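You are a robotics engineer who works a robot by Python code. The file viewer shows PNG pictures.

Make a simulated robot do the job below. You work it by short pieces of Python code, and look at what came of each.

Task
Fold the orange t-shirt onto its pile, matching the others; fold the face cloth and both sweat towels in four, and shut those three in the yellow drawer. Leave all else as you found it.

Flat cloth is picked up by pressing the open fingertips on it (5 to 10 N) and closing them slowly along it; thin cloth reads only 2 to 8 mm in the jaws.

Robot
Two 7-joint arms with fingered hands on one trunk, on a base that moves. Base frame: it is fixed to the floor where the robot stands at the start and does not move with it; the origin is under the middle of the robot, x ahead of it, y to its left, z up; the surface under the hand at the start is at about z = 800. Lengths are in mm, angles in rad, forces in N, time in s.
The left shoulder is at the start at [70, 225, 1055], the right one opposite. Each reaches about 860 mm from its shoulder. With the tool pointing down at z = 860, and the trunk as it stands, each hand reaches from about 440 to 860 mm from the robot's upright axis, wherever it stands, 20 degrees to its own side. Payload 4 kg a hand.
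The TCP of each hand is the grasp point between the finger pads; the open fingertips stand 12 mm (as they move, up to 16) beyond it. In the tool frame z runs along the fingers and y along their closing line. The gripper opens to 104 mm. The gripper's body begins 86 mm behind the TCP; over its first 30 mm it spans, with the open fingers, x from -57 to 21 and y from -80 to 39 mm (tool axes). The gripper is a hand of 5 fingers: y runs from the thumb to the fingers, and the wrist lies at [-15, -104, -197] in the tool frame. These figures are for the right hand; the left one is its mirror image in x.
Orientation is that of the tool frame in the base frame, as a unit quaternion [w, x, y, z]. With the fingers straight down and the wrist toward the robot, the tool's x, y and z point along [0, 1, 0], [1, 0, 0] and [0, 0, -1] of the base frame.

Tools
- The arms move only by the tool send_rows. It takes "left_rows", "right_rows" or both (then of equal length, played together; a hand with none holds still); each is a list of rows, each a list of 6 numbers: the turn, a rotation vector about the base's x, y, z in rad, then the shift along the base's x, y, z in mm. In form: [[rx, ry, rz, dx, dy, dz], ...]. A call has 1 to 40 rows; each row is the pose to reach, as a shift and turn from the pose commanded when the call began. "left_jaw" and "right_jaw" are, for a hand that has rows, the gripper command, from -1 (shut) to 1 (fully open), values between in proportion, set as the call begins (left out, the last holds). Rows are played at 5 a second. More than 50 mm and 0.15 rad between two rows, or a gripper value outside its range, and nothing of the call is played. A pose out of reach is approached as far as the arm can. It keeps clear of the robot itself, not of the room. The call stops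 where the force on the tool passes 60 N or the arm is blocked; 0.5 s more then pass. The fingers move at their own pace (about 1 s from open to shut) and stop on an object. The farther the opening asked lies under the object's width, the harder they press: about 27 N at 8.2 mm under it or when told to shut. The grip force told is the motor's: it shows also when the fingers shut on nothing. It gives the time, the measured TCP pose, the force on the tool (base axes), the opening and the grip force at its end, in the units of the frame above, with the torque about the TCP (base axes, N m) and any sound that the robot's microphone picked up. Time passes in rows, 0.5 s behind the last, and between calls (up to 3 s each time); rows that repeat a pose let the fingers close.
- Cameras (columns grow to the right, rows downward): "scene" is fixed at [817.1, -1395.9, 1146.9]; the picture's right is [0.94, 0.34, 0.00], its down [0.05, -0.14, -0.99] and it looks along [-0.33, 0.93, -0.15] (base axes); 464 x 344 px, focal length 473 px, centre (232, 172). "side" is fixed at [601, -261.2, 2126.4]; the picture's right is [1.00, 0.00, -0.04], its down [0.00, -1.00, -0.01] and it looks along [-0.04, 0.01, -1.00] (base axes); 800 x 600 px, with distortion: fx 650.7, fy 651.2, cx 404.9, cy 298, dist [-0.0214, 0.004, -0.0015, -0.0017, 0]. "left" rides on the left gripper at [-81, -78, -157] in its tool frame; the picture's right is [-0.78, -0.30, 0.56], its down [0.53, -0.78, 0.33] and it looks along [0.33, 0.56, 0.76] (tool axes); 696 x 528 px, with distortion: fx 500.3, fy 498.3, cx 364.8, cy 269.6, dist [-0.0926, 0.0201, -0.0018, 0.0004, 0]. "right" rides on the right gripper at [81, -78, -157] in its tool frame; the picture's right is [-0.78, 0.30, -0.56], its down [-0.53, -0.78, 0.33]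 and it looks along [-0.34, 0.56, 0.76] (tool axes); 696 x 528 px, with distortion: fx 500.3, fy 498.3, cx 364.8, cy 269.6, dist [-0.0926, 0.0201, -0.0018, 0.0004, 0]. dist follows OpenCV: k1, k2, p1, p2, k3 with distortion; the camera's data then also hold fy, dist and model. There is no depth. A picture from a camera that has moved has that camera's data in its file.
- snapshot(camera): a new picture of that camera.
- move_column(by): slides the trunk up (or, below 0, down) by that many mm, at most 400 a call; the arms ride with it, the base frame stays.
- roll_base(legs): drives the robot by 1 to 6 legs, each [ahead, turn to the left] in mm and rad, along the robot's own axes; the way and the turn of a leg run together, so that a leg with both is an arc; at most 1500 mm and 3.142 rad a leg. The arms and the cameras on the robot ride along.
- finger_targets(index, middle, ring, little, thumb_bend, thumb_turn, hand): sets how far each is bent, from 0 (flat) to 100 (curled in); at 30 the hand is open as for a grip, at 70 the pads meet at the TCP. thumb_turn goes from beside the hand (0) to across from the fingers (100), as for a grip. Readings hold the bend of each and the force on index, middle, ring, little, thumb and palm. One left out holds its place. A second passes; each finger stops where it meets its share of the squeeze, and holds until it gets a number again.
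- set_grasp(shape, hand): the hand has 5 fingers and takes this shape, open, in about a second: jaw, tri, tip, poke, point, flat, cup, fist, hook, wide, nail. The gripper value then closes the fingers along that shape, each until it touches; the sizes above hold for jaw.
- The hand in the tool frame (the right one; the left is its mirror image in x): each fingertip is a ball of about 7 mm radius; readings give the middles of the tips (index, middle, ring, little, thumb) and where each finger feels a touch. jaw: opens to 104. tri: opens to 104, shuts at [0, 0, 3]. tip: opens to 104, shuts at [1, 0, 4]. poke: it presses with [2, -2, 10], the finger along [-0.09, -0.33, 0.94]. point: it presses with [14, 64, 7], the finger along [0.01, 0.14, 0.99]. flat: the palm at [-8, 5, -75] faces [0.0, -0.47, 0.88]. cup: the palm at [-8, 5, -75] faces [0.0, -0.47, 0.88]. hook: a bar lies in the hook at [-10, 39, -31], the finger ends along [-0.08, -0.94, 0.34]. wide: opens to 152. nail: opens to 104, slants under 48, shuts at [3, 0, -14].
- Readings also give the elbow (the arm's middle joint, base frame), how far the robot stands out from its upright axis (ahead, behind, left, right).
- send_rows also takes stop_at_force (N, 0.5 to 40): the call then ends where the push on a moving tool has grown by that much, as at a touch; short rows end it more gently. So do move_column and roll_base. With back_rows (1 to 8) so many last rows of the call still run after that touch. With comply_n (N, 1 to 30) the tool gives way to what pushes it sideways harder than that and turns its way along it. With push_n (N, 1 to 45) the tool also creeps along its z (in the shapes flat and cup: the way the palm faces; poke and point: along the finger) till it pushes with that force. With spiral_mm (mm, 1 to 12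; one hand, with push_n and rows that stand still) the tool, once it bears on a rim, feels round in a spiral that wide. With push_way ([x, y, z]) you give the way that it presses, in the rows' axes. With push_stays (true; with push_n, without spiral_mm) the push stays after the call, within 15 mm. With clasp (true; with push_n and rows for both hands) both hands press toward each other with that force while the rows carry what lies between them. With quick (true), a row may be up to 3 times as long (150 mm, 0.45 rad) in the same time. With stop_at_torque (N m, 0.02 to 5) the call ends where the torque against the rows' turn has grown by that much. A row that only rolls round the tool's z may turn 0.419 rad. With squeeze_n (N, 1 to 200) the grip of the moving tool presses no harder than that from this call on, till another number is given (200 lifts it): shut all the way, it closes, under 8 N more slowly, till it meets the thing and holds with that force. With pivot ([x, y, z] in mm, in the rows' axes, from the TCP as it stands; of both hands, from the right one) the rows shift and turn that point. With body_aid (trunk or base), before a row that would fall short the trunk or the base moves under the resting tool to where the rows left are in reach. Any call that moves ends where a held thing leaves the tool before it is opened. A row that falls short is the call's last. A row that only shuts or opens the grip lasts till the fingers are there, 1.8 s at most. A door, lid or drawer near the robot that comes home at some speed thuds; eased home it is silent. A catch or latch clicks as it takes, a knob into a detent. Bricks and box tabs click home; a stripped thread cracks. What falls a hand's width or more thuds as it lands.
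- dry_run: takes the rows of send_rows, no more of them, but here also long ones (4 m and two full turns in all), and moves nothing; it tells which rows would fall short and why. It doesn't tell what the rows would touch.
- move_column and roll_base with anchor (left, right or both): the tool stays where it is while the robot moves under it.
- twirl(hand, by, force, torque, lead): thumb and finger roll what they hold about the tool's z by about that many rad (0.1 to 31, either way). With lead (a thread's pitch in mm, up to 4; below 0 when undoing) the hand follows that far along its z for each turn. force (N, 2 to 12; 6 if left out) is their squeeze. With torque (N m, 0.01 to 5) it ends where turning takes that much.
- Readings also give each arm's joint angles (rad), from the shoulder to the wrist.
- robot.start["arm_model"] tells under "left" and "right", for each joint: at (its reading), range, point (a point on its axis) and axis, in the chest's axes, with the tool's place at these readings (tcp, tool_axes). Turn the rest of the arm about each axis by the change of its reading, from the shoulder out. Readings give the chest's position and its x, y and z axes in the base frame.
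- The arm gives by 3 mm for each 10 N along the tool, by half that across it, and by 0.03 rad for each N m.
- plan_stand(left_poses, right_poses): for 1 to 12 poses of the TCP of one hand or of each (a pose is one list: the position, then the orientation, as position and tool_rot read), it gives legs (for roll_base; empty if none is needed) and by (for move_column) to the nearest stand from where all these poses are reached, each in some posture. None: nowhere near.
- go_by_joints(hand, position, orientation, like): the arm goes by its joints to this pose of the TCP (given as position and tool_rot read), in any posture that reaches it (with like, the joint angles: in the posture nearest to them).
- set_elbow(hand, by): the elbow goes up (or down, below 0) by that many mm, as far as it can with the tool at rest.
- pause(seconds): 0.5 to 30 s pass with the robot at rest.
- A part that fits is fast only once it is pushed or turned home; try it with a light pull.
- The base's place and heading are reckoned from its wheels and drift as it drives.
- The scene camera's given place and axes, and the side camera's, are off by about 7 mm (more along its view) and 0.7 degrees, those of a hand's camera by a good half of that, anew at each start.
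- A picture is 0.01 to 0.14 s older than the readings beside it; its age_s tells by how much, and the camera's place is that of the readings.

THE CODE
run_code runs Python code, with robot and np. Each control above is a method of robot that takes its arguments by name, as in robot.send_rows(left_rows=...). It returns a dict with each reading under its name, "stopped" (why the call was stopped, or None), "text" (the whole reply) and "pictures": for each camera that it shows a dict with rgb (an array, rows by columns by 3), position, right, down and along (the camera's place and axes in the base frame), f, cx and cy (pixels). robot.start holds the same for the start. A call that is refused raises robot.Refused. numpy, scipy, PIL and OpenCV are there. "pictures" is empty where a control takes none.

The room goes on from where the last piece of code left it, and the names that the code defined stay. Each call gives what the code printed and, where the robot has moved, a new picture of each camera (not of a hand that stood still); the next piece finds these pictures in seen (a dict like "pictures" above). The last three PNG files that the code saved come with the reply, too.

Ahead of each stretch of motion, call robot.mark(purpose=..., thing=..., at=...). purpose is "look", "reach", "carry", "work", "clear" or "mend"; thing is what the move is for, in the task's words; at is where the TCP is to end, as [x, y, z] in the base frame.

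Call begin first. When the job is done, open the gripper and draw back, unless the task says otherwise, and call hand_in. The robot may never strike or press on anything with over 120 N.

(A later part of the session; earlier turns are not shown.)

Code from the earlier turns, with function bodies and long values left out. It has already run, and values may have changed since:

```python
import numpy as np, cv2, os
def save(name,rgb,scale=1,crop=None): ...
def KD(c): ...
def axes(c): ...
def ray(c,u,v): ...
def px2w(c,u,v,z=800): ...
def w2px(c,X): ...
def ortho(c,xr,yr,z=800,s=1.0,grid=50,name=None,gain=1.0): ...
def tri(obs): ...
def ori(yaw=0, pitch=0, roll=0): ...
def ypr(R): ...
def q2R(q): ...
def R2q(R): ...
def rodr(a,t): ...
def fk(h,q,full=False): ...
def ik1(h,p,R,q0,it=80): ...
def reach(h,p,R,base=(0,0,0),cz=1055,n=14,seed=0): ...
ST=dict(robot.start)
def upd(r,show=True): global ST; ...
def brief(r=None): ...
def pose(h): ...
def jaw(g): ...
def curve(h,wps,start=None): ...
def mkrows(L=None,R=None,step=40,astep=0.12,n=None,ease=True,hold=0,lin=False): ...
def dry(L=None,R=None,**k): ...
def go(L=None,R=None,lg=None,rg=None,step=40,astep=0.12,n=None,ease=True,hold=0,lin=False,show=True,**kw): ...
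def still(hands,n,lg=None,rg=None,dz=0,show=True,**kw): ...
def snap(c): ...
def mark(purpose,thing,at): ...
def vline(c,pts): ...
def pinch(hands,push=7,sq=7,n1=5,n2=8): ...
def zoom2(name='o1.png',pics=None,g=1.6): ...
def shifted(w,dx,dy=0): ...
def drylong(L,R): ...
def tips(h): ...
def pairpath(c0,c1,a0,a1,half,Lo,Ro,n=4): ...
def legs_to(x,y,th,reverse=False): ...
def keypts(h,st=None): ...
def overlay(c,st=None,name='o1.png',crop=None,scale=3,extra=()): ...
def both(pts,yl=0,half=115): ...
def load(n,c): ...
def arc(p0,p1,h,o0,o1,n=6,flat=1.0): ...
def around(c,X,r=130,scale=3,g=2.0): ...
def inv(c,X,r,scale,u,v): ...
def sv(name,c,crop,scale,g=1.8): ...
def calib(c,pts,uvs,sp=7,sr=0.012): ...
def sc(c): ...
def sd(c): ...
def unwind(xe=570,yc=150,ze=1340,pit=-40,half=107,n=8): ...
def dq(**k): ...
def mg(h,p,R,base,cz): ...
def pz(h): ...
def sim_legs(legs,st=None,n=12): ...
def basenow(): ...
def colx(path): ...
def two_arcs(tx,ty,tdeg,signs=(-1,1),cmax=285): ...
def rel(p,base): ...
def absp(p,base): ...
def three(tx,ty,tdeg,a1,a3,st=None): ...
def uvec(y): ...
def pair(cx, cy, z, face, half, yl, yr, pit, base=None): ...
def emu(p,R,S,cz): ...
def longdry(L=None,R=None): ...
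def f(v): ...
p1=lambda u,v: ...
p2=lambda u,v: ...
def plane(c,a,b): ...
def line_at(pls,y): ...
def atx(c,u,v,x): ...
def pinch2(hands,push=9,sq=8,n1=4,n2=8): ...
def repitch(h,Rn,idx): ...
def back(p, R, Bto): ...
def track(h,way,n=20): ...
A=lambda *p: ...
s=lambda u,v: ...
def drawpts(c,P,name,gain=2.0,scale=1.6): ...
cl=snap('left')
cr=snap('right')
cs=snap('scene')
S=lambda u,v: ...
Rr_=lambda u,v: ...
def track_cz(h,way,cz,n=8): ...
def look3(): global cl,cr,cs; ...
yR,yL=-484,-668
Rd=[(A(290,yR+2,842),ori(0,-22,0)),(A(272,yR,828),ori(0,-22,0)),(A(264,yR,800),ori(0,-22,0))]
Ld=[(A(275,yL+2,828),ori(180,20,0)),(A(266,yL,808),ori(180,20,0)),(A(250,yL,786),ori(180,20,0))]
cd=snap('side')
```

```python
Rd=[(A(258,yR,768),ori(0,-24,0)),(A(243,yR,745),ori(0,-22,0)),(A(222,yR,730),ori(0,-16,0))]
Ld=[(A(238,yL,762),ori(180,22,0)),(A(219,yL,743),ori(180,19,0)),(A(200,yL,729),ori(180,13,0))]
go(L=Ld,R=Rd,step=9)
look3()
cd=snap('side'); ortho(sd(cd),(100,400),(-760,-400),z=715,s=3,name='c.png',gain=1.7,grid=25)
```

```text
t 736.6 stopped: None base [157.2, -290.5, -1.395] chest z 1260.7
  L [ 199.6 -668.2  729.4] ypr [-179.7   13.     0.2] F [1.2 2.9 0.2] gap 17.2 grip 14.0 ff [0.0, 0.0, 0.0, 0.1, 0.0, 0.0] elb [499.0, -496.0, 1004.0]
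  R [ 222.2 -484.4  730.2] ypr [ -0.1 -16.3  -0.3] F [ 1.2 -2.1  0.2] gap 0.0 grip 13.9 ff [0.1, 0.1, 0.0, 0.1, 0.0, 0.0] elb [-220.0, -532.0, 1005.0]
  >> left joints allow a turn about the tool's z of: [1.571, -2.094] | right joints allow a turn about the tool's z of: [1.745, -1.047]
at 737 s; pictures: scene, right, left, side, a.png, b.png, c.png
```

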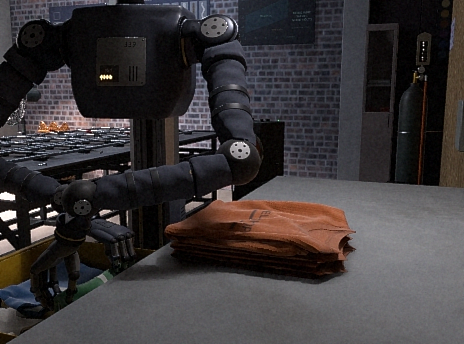

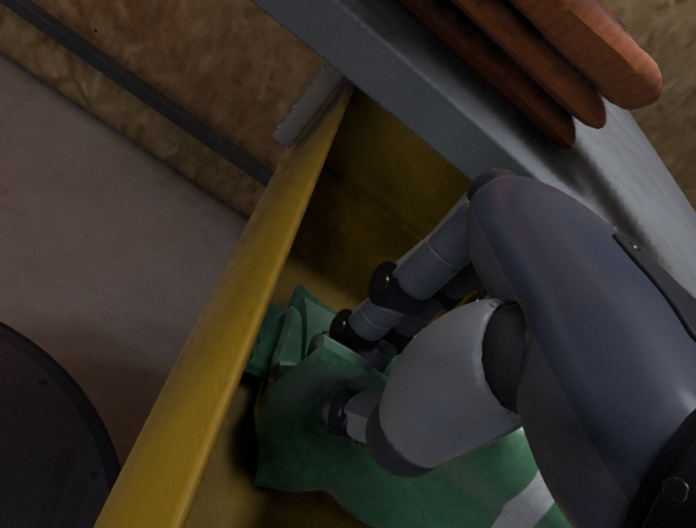

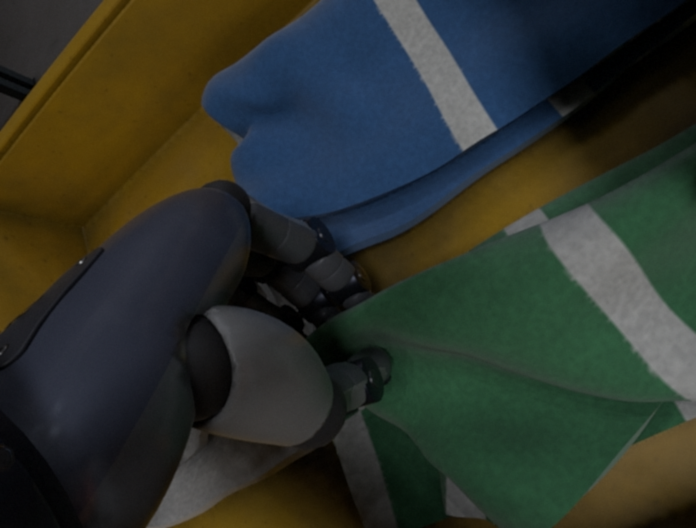

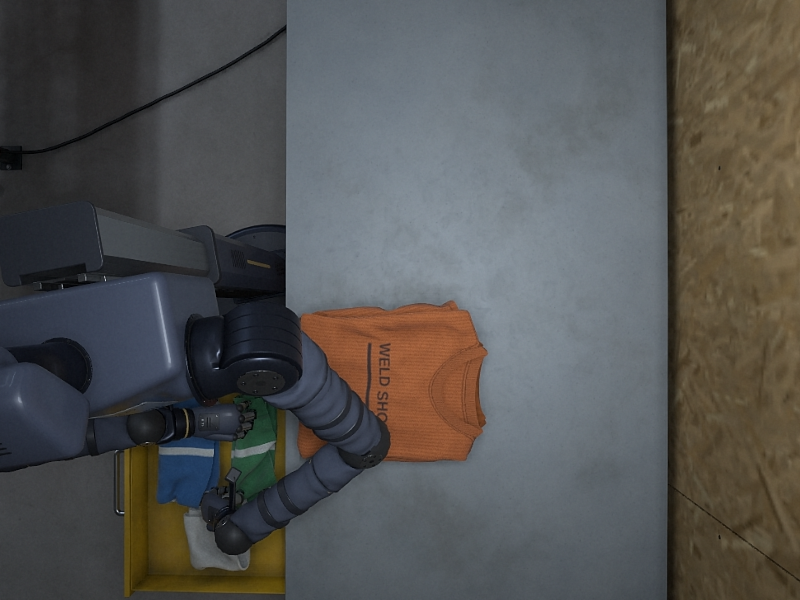

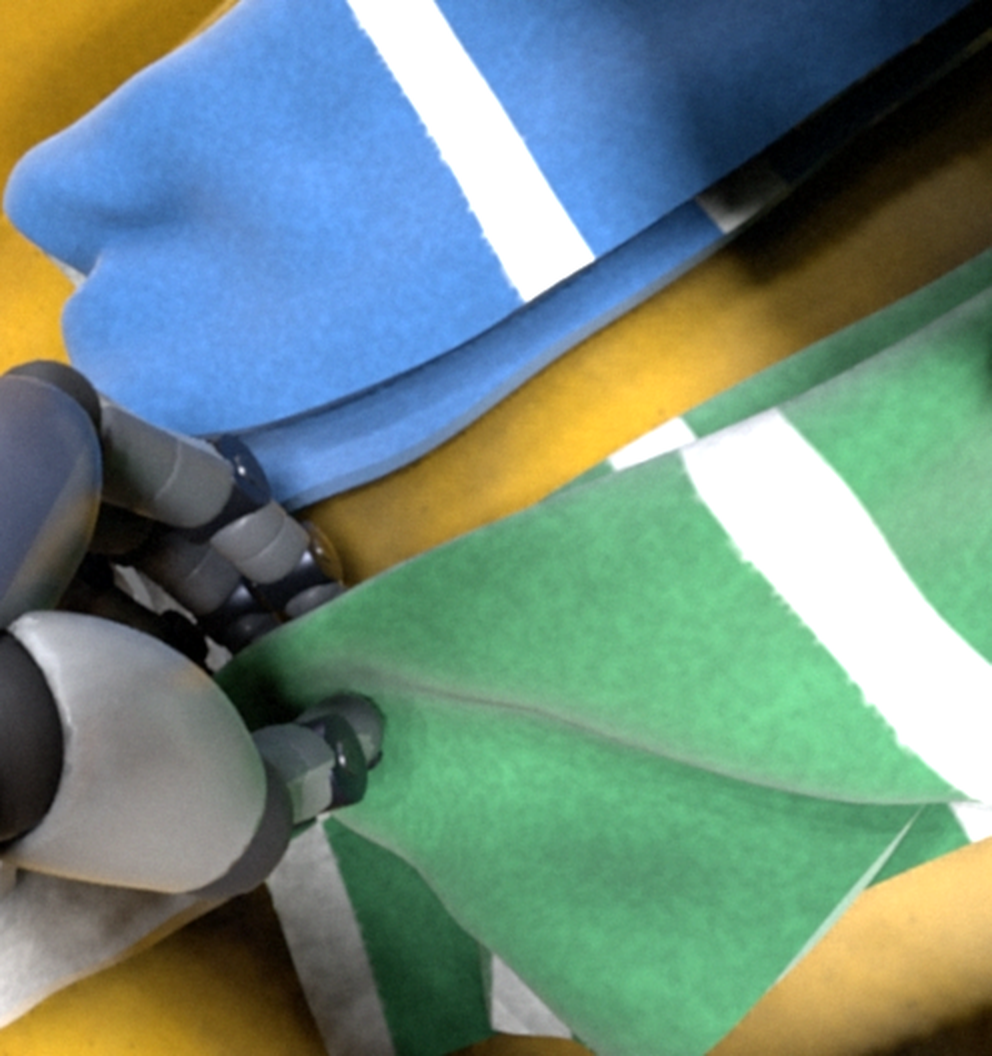

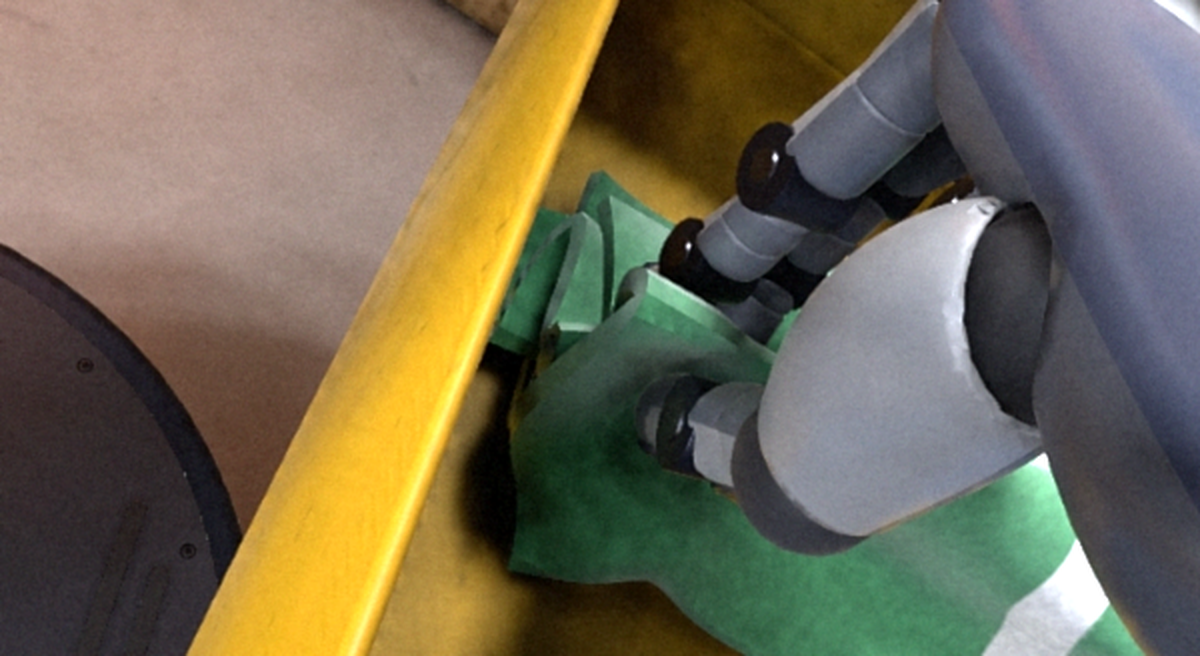

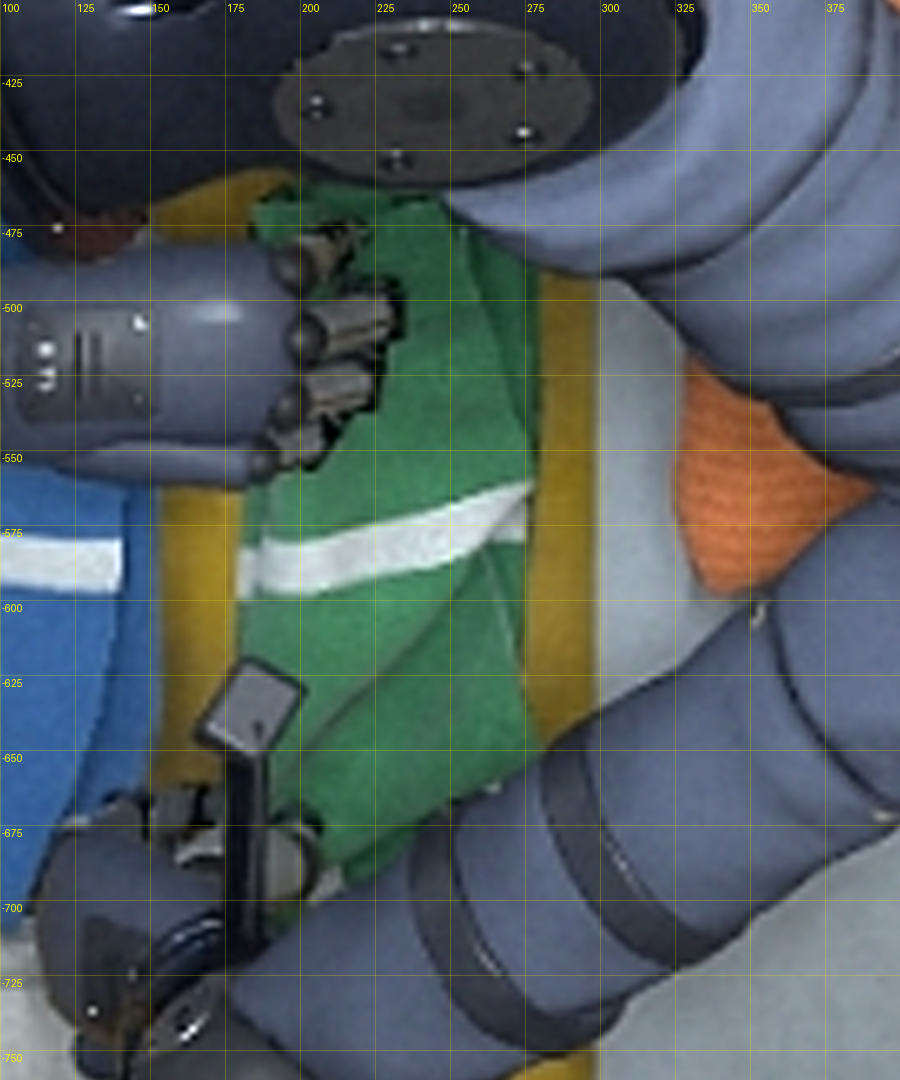

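```python
mark('clear','green sweat towel',(205,yR,830))
go(L=[(A(186,yL-2,736),ori(180,8,0))],R=[(A(208,yR,738),ori(0,-12,0))],lg=44,rg=44,n=6)
Lu=[(A(184,yL-2,775),ori(180,4,0)),(A(200,yL-20,850),ori(180,0,0))]
Ru=[(A(204,yR,777),ori(0,-8,0)),(A(185,yR-5,850),ori(0,-5,0))]
print(dq(L=Lu,R=Ru,step=18))
go(L=Lu,R=Ru,step=18)
look3()
cd=snap('side'); ortho(sd(cd),(100,400),(-760,-400),z=710,s=3,name='c.png',gain=1.7,grid=25)
```

```text
t 738.0 stopped: None base [157.2, -290.5, -1.395] chest z 1260.5
  L [ 187.  -670.4  735.6] ypr [179.8   7.9   0.2] F [0.9 0.3 0.2] gap 44.0 grip 0.1 ff [0.0, 0.1, 0.0, 0.0, 0.0, 0.0] elb [500.0, -492.0, 1002.0]
  R [ 208.  -484.1  737.7] ypr [ -0.3 -12.3   0.2] F [ 1.3 -1.6 -2.4] gap 45.5 grip 0.2 ff [0.0, 0.0, 0.0, 0.0, 0.0, 0.0] elb [-223.0, -548.0, 1016.0]
  >> left joints allow a turn about the tool's z of: [1.745, -2.094] | right joints allow a turn about the tool's z of: [2.094, -0.873]
(True, 'every row is in reach')
t 740.4 stopped: None base [157.2, -290.5, -1.395] chest z 1261.1
  L [ 199.6 -687.7  850.6] ypr [179.8  -0.   -0.3] F [ 1.5  1.  -3. ] gap 44.0 grip 0.1 ff [0.0, 0.0, 0.0, 0.0, 0.0, 0.1] elb [540.0, -503.0, 1031.0]
  R [ 185.1 -488.6  850.3] ypr [ 0.2 -4.7  0.2] F [ 0.6 -2.1 -2.8] gap 45.5 grip 0.0 ff [0.0, 0.0, 0.0, 0.0, 0.1, 0.1] elb [-232.0, -594.0, 1057.0]
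  >> left joints allow a turn about the tool's z of: [2.793, -2.269] | right joints allow a turn about the tool's z of: [0.698, -3.142]
at 740 s; pictures: scene, right, left, side, a.png, b.png, c.png
```

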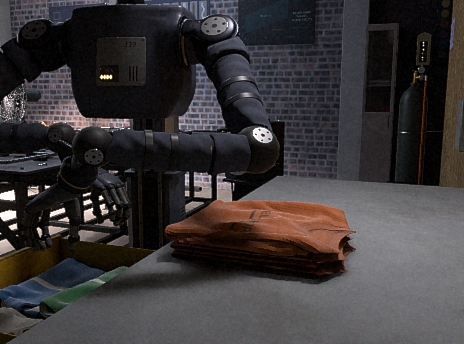

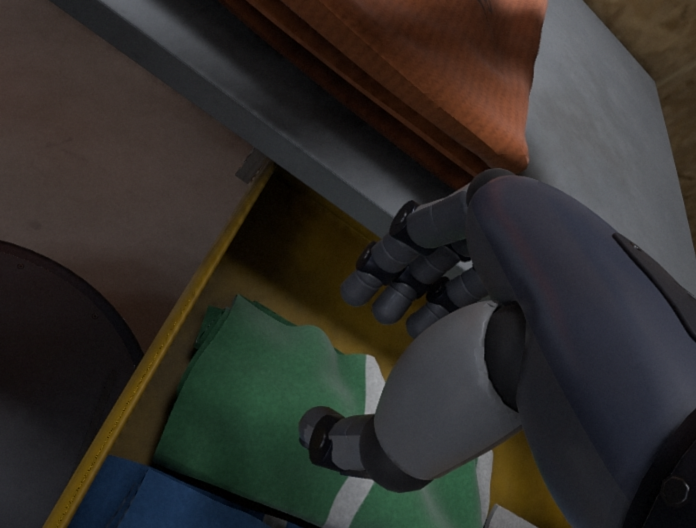

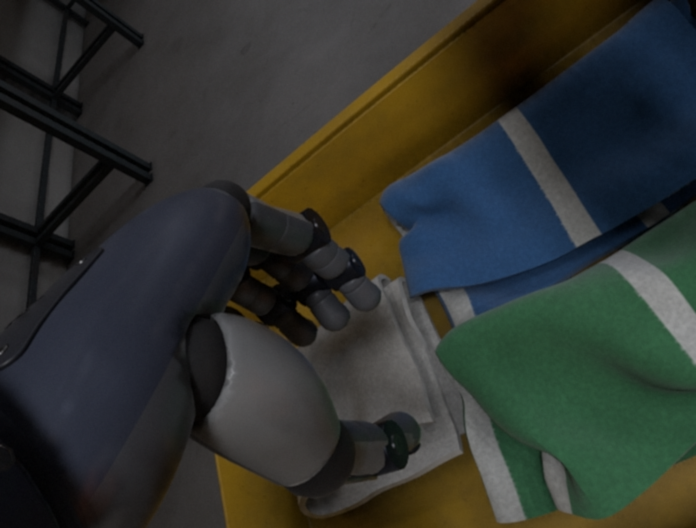

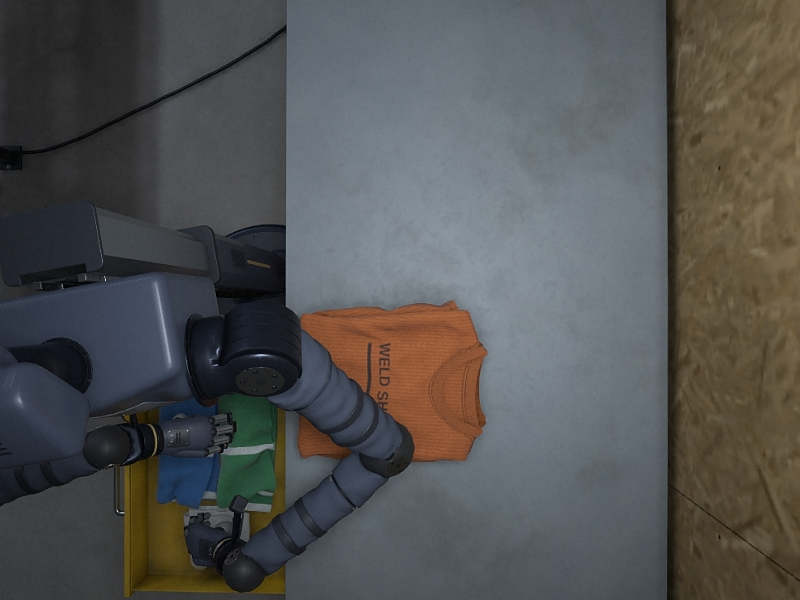

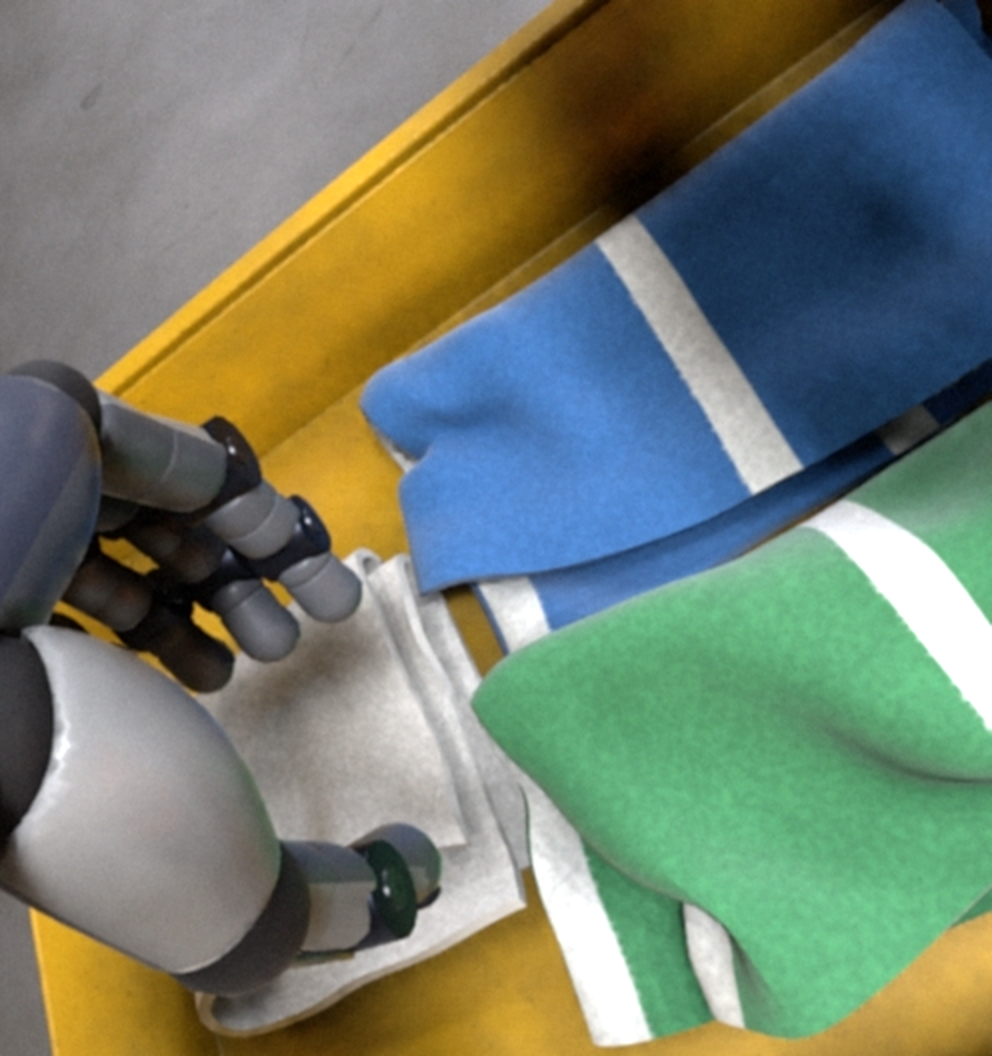

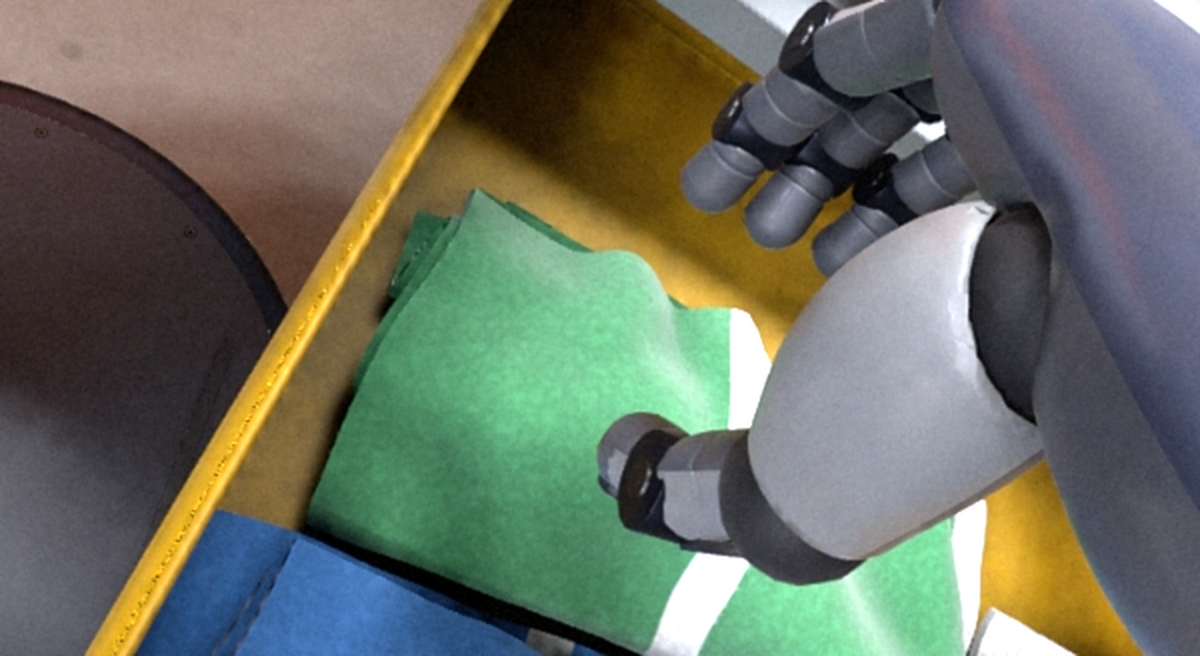

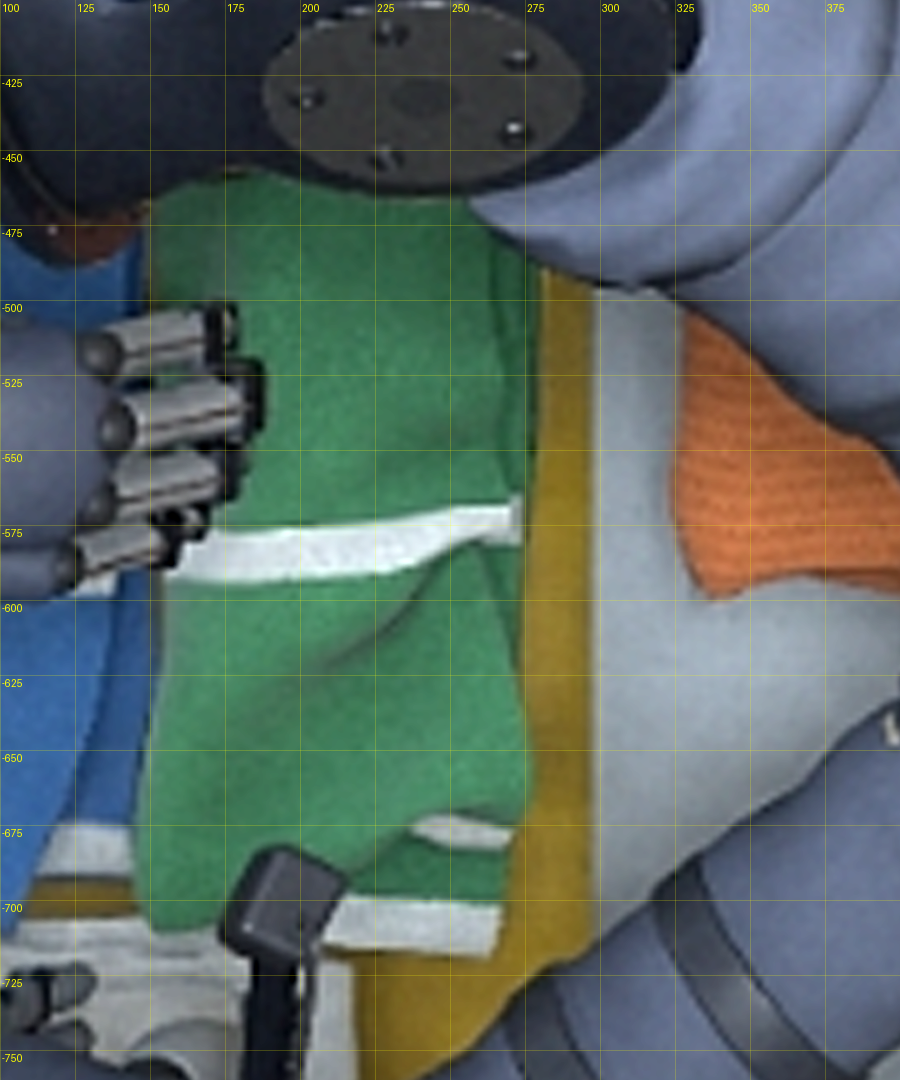

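```python
ortho(cl,(-20,320),(-870,-430),z=705,s=2.4,name='a.png',gain=2.2,grid=25)
ortho(cr,(-20,320),(-870,-430),z=705,s=2.4,name='b.png',gain=2.4,grid=25)
sv('c.png',cs,(0,240,160,344),8,2.6)
```

```text
at 740 s; pictures: a.png, b.png, c.png
```

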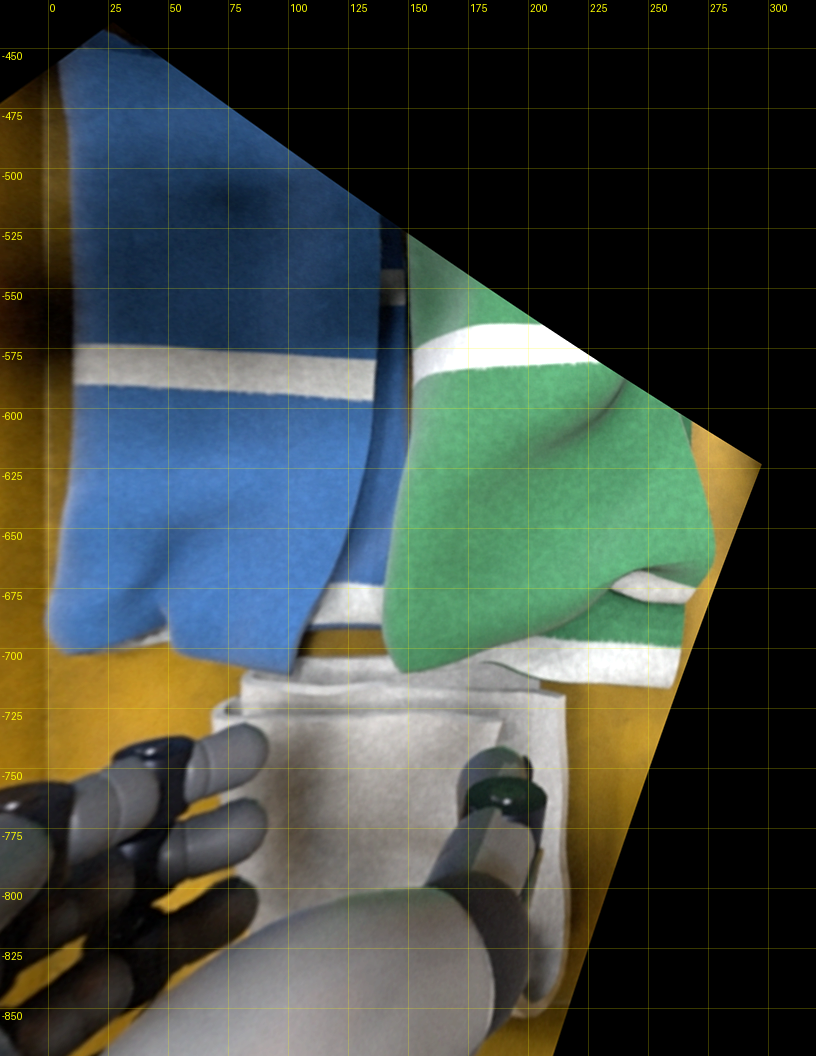

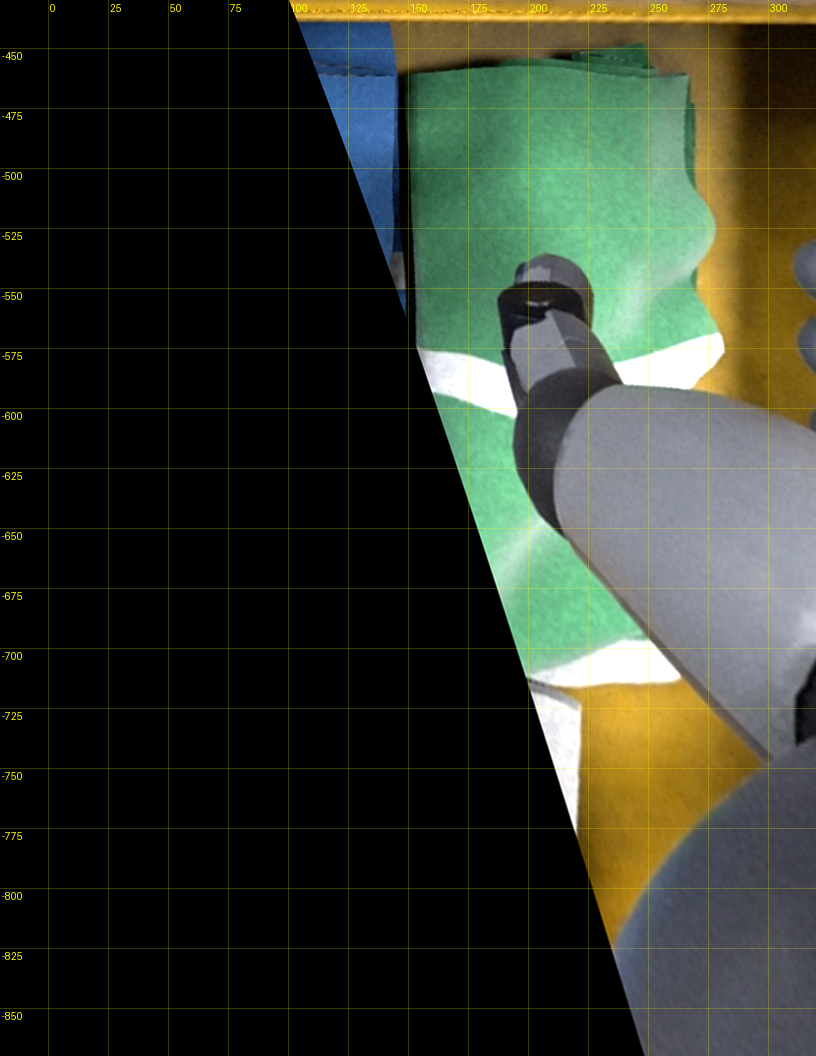

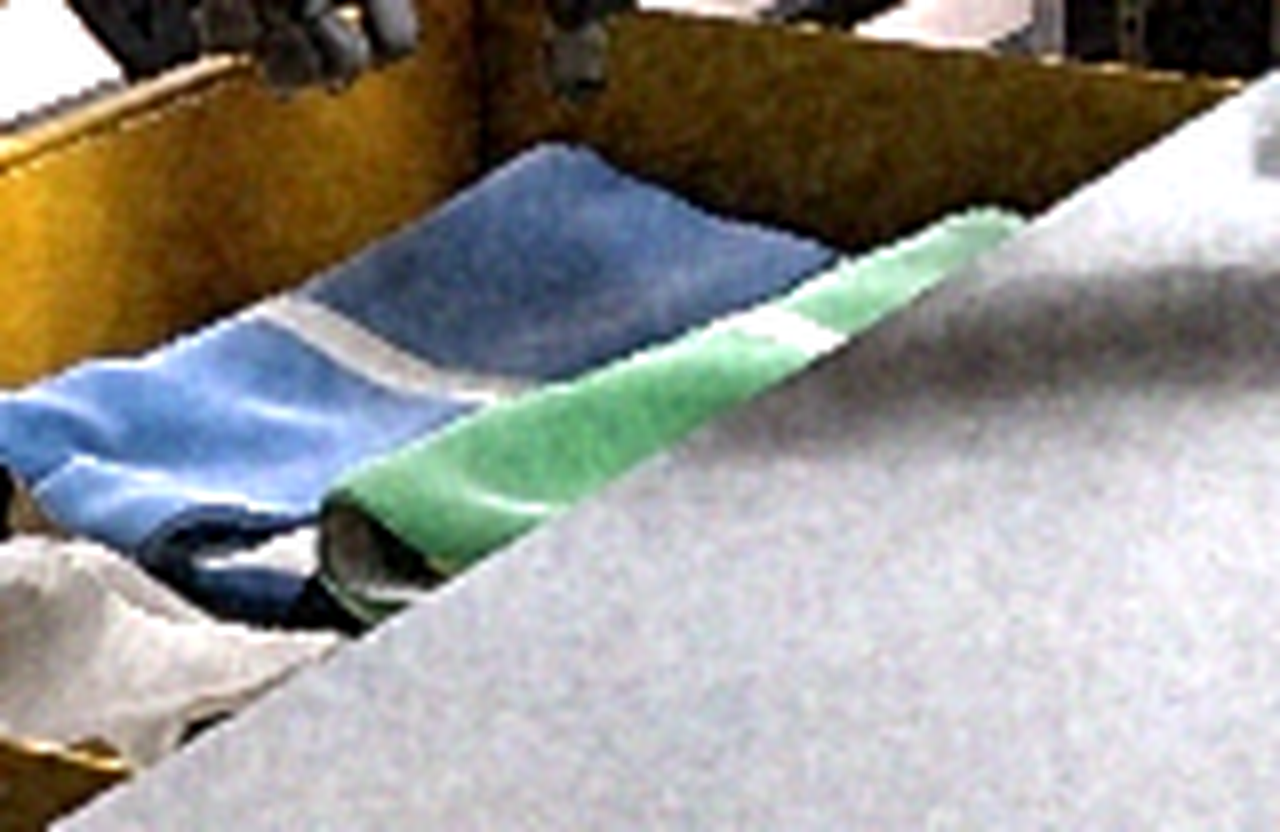

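```python
cd=snap('side'); ortho(sd(cd),(-150,100),(-800,-500),z=723,s=3,name='a.png',gain=1.7,grid=25)
RH=ori(0,-48,0); zt=RH[:,2]; print(zt)
b=basenow(); S0=(b[0],b[1],np.degrees(b[2]))
hp=A(-71,-640,717)
Rw=[(A(60,-560,900),ori(0,-20,0)),(A(-70,-630,850),ori(0,-38,0)),(hp-45*zt,RH),(hp,RH),(A(20,-640,718),RH),(A(110,-640,718),RH),(A(200,-640,719),RH),(A(290,-641,720),RH),(A(290,-641,720)-50*zt,RH),(A(160,-641,850),RH)]
Lw=[(A(290,-720,930),ori(175,0,0))]+[(A(430,-740,1010),ori(170,0,0))]*9
for cz in (1261,1220,1186,1150):
    print(cz,longdry(L=[emu(p,R,S0,cz) for p,R in Lw],R=[emu(p,R,S0,cz) for p,R in Rw]))
    for o in track_cz('right',Rw,cz): print('   ',o)
print(ST['arm_model']['right'] if isinstance(ST['arm_model'],dict) and 'right' in ST['arm_model'] else '')
```

```text
[ 0.7  0.  -0.7]
1261 every row is in reach
    ([1.56, 1.28, -2.57, 2.37, 0.48, 0.05, 0.23], [-347.0, -558.0, 1243.0])
    ([1.31, 1.33, -2.46, 1.68, 0.27, 1.0, 0.38], [-354.0, -540.0, 1222.0])
    ([0.78, 0.92, -2.34, 0.95, 0.59, 1.56, 0.2], [-281.0, -583.0, 1101.0])
    ([0.72, 0.81, -2.31, 0.86, 0.64, 1.53, 0.19], [-256.0, -585.0, 1072.0])
    ([0.79, 0.76, -2.29, 1.09, 0.67, 1.29, 0.13], [-240.0, -604.0, 1076.0])
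    ([0.8, 0.65, -2.23, 1.19, 0.73, 1.1, 0.08], [-208.0, -618.0, 1064.0])
    ([0.8, 0.5, -2.17, 1.2, 0.8, 0.95, 0.05], [-163.0, -628.0, 1046.0])
    ([0.78, 0.32, -2.11, 1.11, 0.86, 0.83, 0.05], [-105.0, -630.0, 1027.0])
    ([0.85, 0.48, -2.11, 1.33, 0.86, 0.79, 0.0], [-152.0, -640.0, 1054.0])
    ([1.07, 0.85, -2.2, 1.76, 0.78, 0.74, 0.03], [-256.0, -636.0, 1141.0])
1220 every row is in reach
    ([1.58, 1.44, -2.42, 2.47, 1.81, -0.18, -1.06], [-367.0, -514.0, 1206.0])
    fail
1186 right hand would fall short: row 1, 2, 3, 4, 5, 6, 7, 8, 9, 10 (row 1: joint 4 at its end (1 is at the shoulder); short by 120.0 mm and 0.175 rad; another posture of the arm reaches the last pose; with body_aid the robot looks for a place from which the rows are in reach)
    fail
1150 right hand would fall short: row 1, 2 (row 1: joint 4 at its end (1 is at the shoulder); short by 159.0 mm and 0.192 rad; another posture of the arm reaches the last pose; with body_aid the robot looks for a place from which the rows are in reach)
    fail
{'at': [1.14878, 0.94003, -0.46565, 2.29005, 1.21335, -2.00975, 0.93951], 'range': [[-1.15192, 2.96706], [-0.40143, 2.56563], [-2.56563, 2.56563], [0.03491, 2.51327], [-2.86234, 2.86234], [-2.00713, 2.00713], [-3.00197, 3.00197]], 'point': [[69.8, -154.9, 0.1], [69.8, -224.9, 0.1], [123.1, -304.9, -23.8], [261.3, -486.1, -66.2], [295.4, -422.2, 4.5], [331.1, -268.1, 143.7], [364.4, -268.1, 99.9]], 'axis': [[0.0, -1.0, 0.0001], [-0.4094, -0.0001, -0.9124], [0.538, -0.8076, -0.2413], [-0.4746, -0.5269, 0.7051], [0.1696, 0.7313, 0.6606], [0.6431, -0.5901, 0.4881], [0.6039, -0.0012, -0.797]], 'slides': [False, False, False, False, False, False, False], 'tcp': [436.1, -253.3, -53.2], 'tool_axes': [[0.0006, 1.0, -0.001], [1.0, -0.0006, 0.0027], [0.0027, -0.001,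 -1.0]]}
at 740 s; pictures: scene, side, a.png
```

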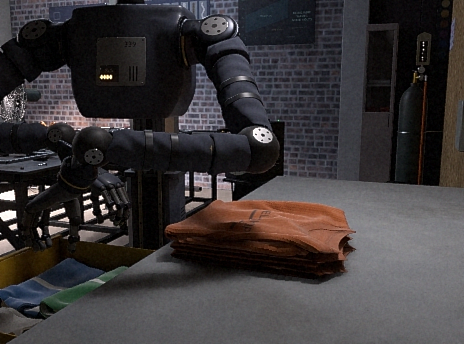

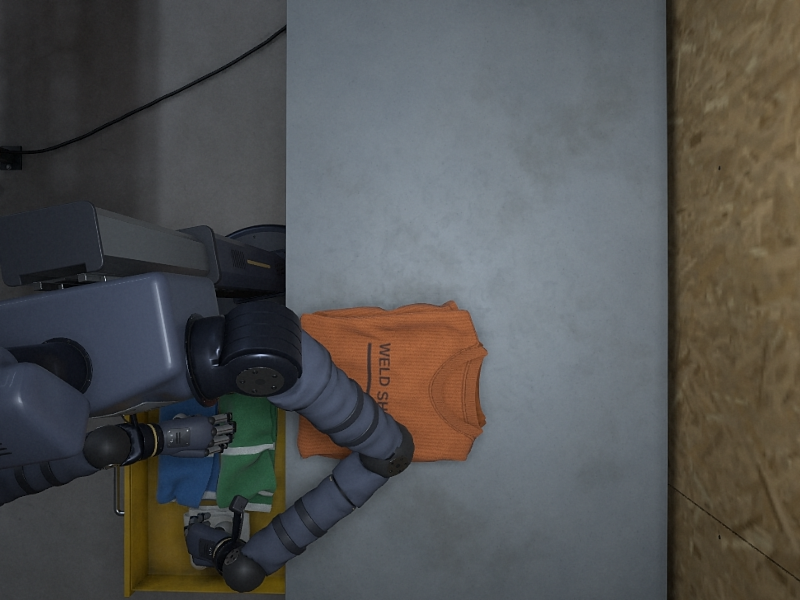

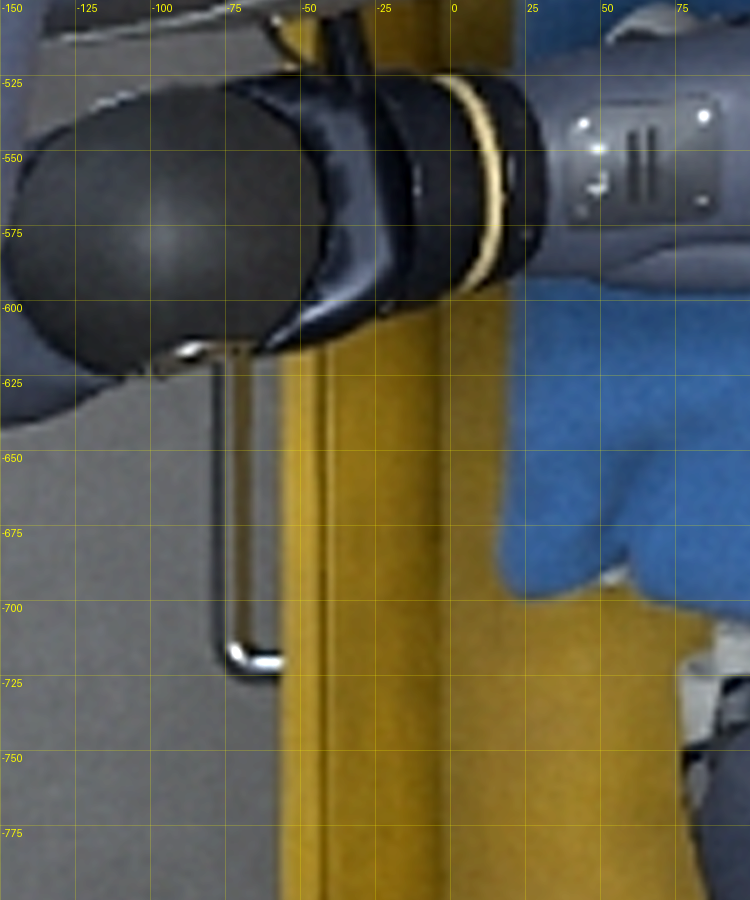

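```python
Rw=[(A(90,-565,838),ori(0,-18,0)),(A(-45,-628,832),ori(0,-34,0)),(A(-100,-640,785),ori(0,-44,0)),(hp-30*zt,RH)]
Lw=[(A(260,-705,915),ori(178,0,0)),(A(340,-725,980),ori(174,0,0)),(A(400,-735,1020),ori(171,0,0)),(A(430,-740,1040),ori(170,0,0))]
ok,t=dq(L=Lw,R=Rw,step=30); print(ok,t)
for o in track('right',Rw,8): print(o)
for o in track('left',Lw,8): print(o)
if ok:
    mark('reach','yellow drawer',hp)
    go(L=Lw,R=Rw,lg=104,rg=44,step=30)
    cr=snap('right'); cd=snap('side')
    drawpts(cr,[(-74,y,723) for y in range(-720,-580,20)],'a.png',2.0)
    ortho(sd(cd),(-150,350),(-870,-420),z=705,s=2.2,name='b.png',gain=1.6,grid=50)
    print(tips('right').round(0))
```

```text
True every row is in reach
([0.98, 1.15, -2.03, 2.21, 0.52, -0.06, 0.14], [-326.0, -570.0, 1170.0])
([1.35, 1.25, -2.54, 1.73, 0.36, 0.86, 0.3], [-342.0, -563.0, 1220.0])
([1.01, 1.06, -2.45, 1.24, 0.53, 1.37, 0.19], [-310.0, -586.0, 1157.0])
([0.78, 0.87, -2.37, 0.92, 0.64, 1.56, 0.18], [-271.0, -588.0, 1092.0])
([0.8, 0.55, -1.04, 1.8, 1.41, -1.29, -0.79], [580.0, -506.0, 1066.0])
([0.91, 0.68, -0.92, 1.76, 1.64, -1.46, -0.96], [616.0, -503.0, 1107.0])
([0.98, 0.75, -0.86, 1.67, 1.76, -1.6, -1.1], [635.0, -499.0, 1133.0])
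([1.03, 0.78, -0.83, 1.61, 1.8, -1.67, -1.16], [642.0, -498.0, 1145.0])
t 744.3 stopped: None base [157.2, -290.5, -1.395] chest z 1260.2
  L [ 430.2 -740.1 1039.4] ypr [170.    0.    0.2] F [ 0.8  1.2 -1.1] gap 95.8 grip 0.1 ff [0.0, 0.0, 0.0, 0.0, 0.1, 0.0] elb [642.0, -497.0, 1146.0]
  R [ -93.5 -640.5  736.6] ypr [  0.3 -48.2  -0.4] F [ 1.2 -0.9 -1.5] gap 45.5 grip 0.1 ff [0.0, 0.0, 0.1, 0.0, 0.0, 0.0] elb [-286.0, -564.0, 1087.0]
  >> left joints allow a turn about the tool's z of: [2.094, -3.665] | right joints allow a turn about the tool's z of: [2.443, -3.491]
[[ -71. -635.  756.]
 [ -71. -651.  757.]
 [ -73. -667.  759.]
 [ -81. -683.  769.]
 [-112. -640.  712.]]
at 745 s; pictures: scene, right, left, side, a.png, b.png
```

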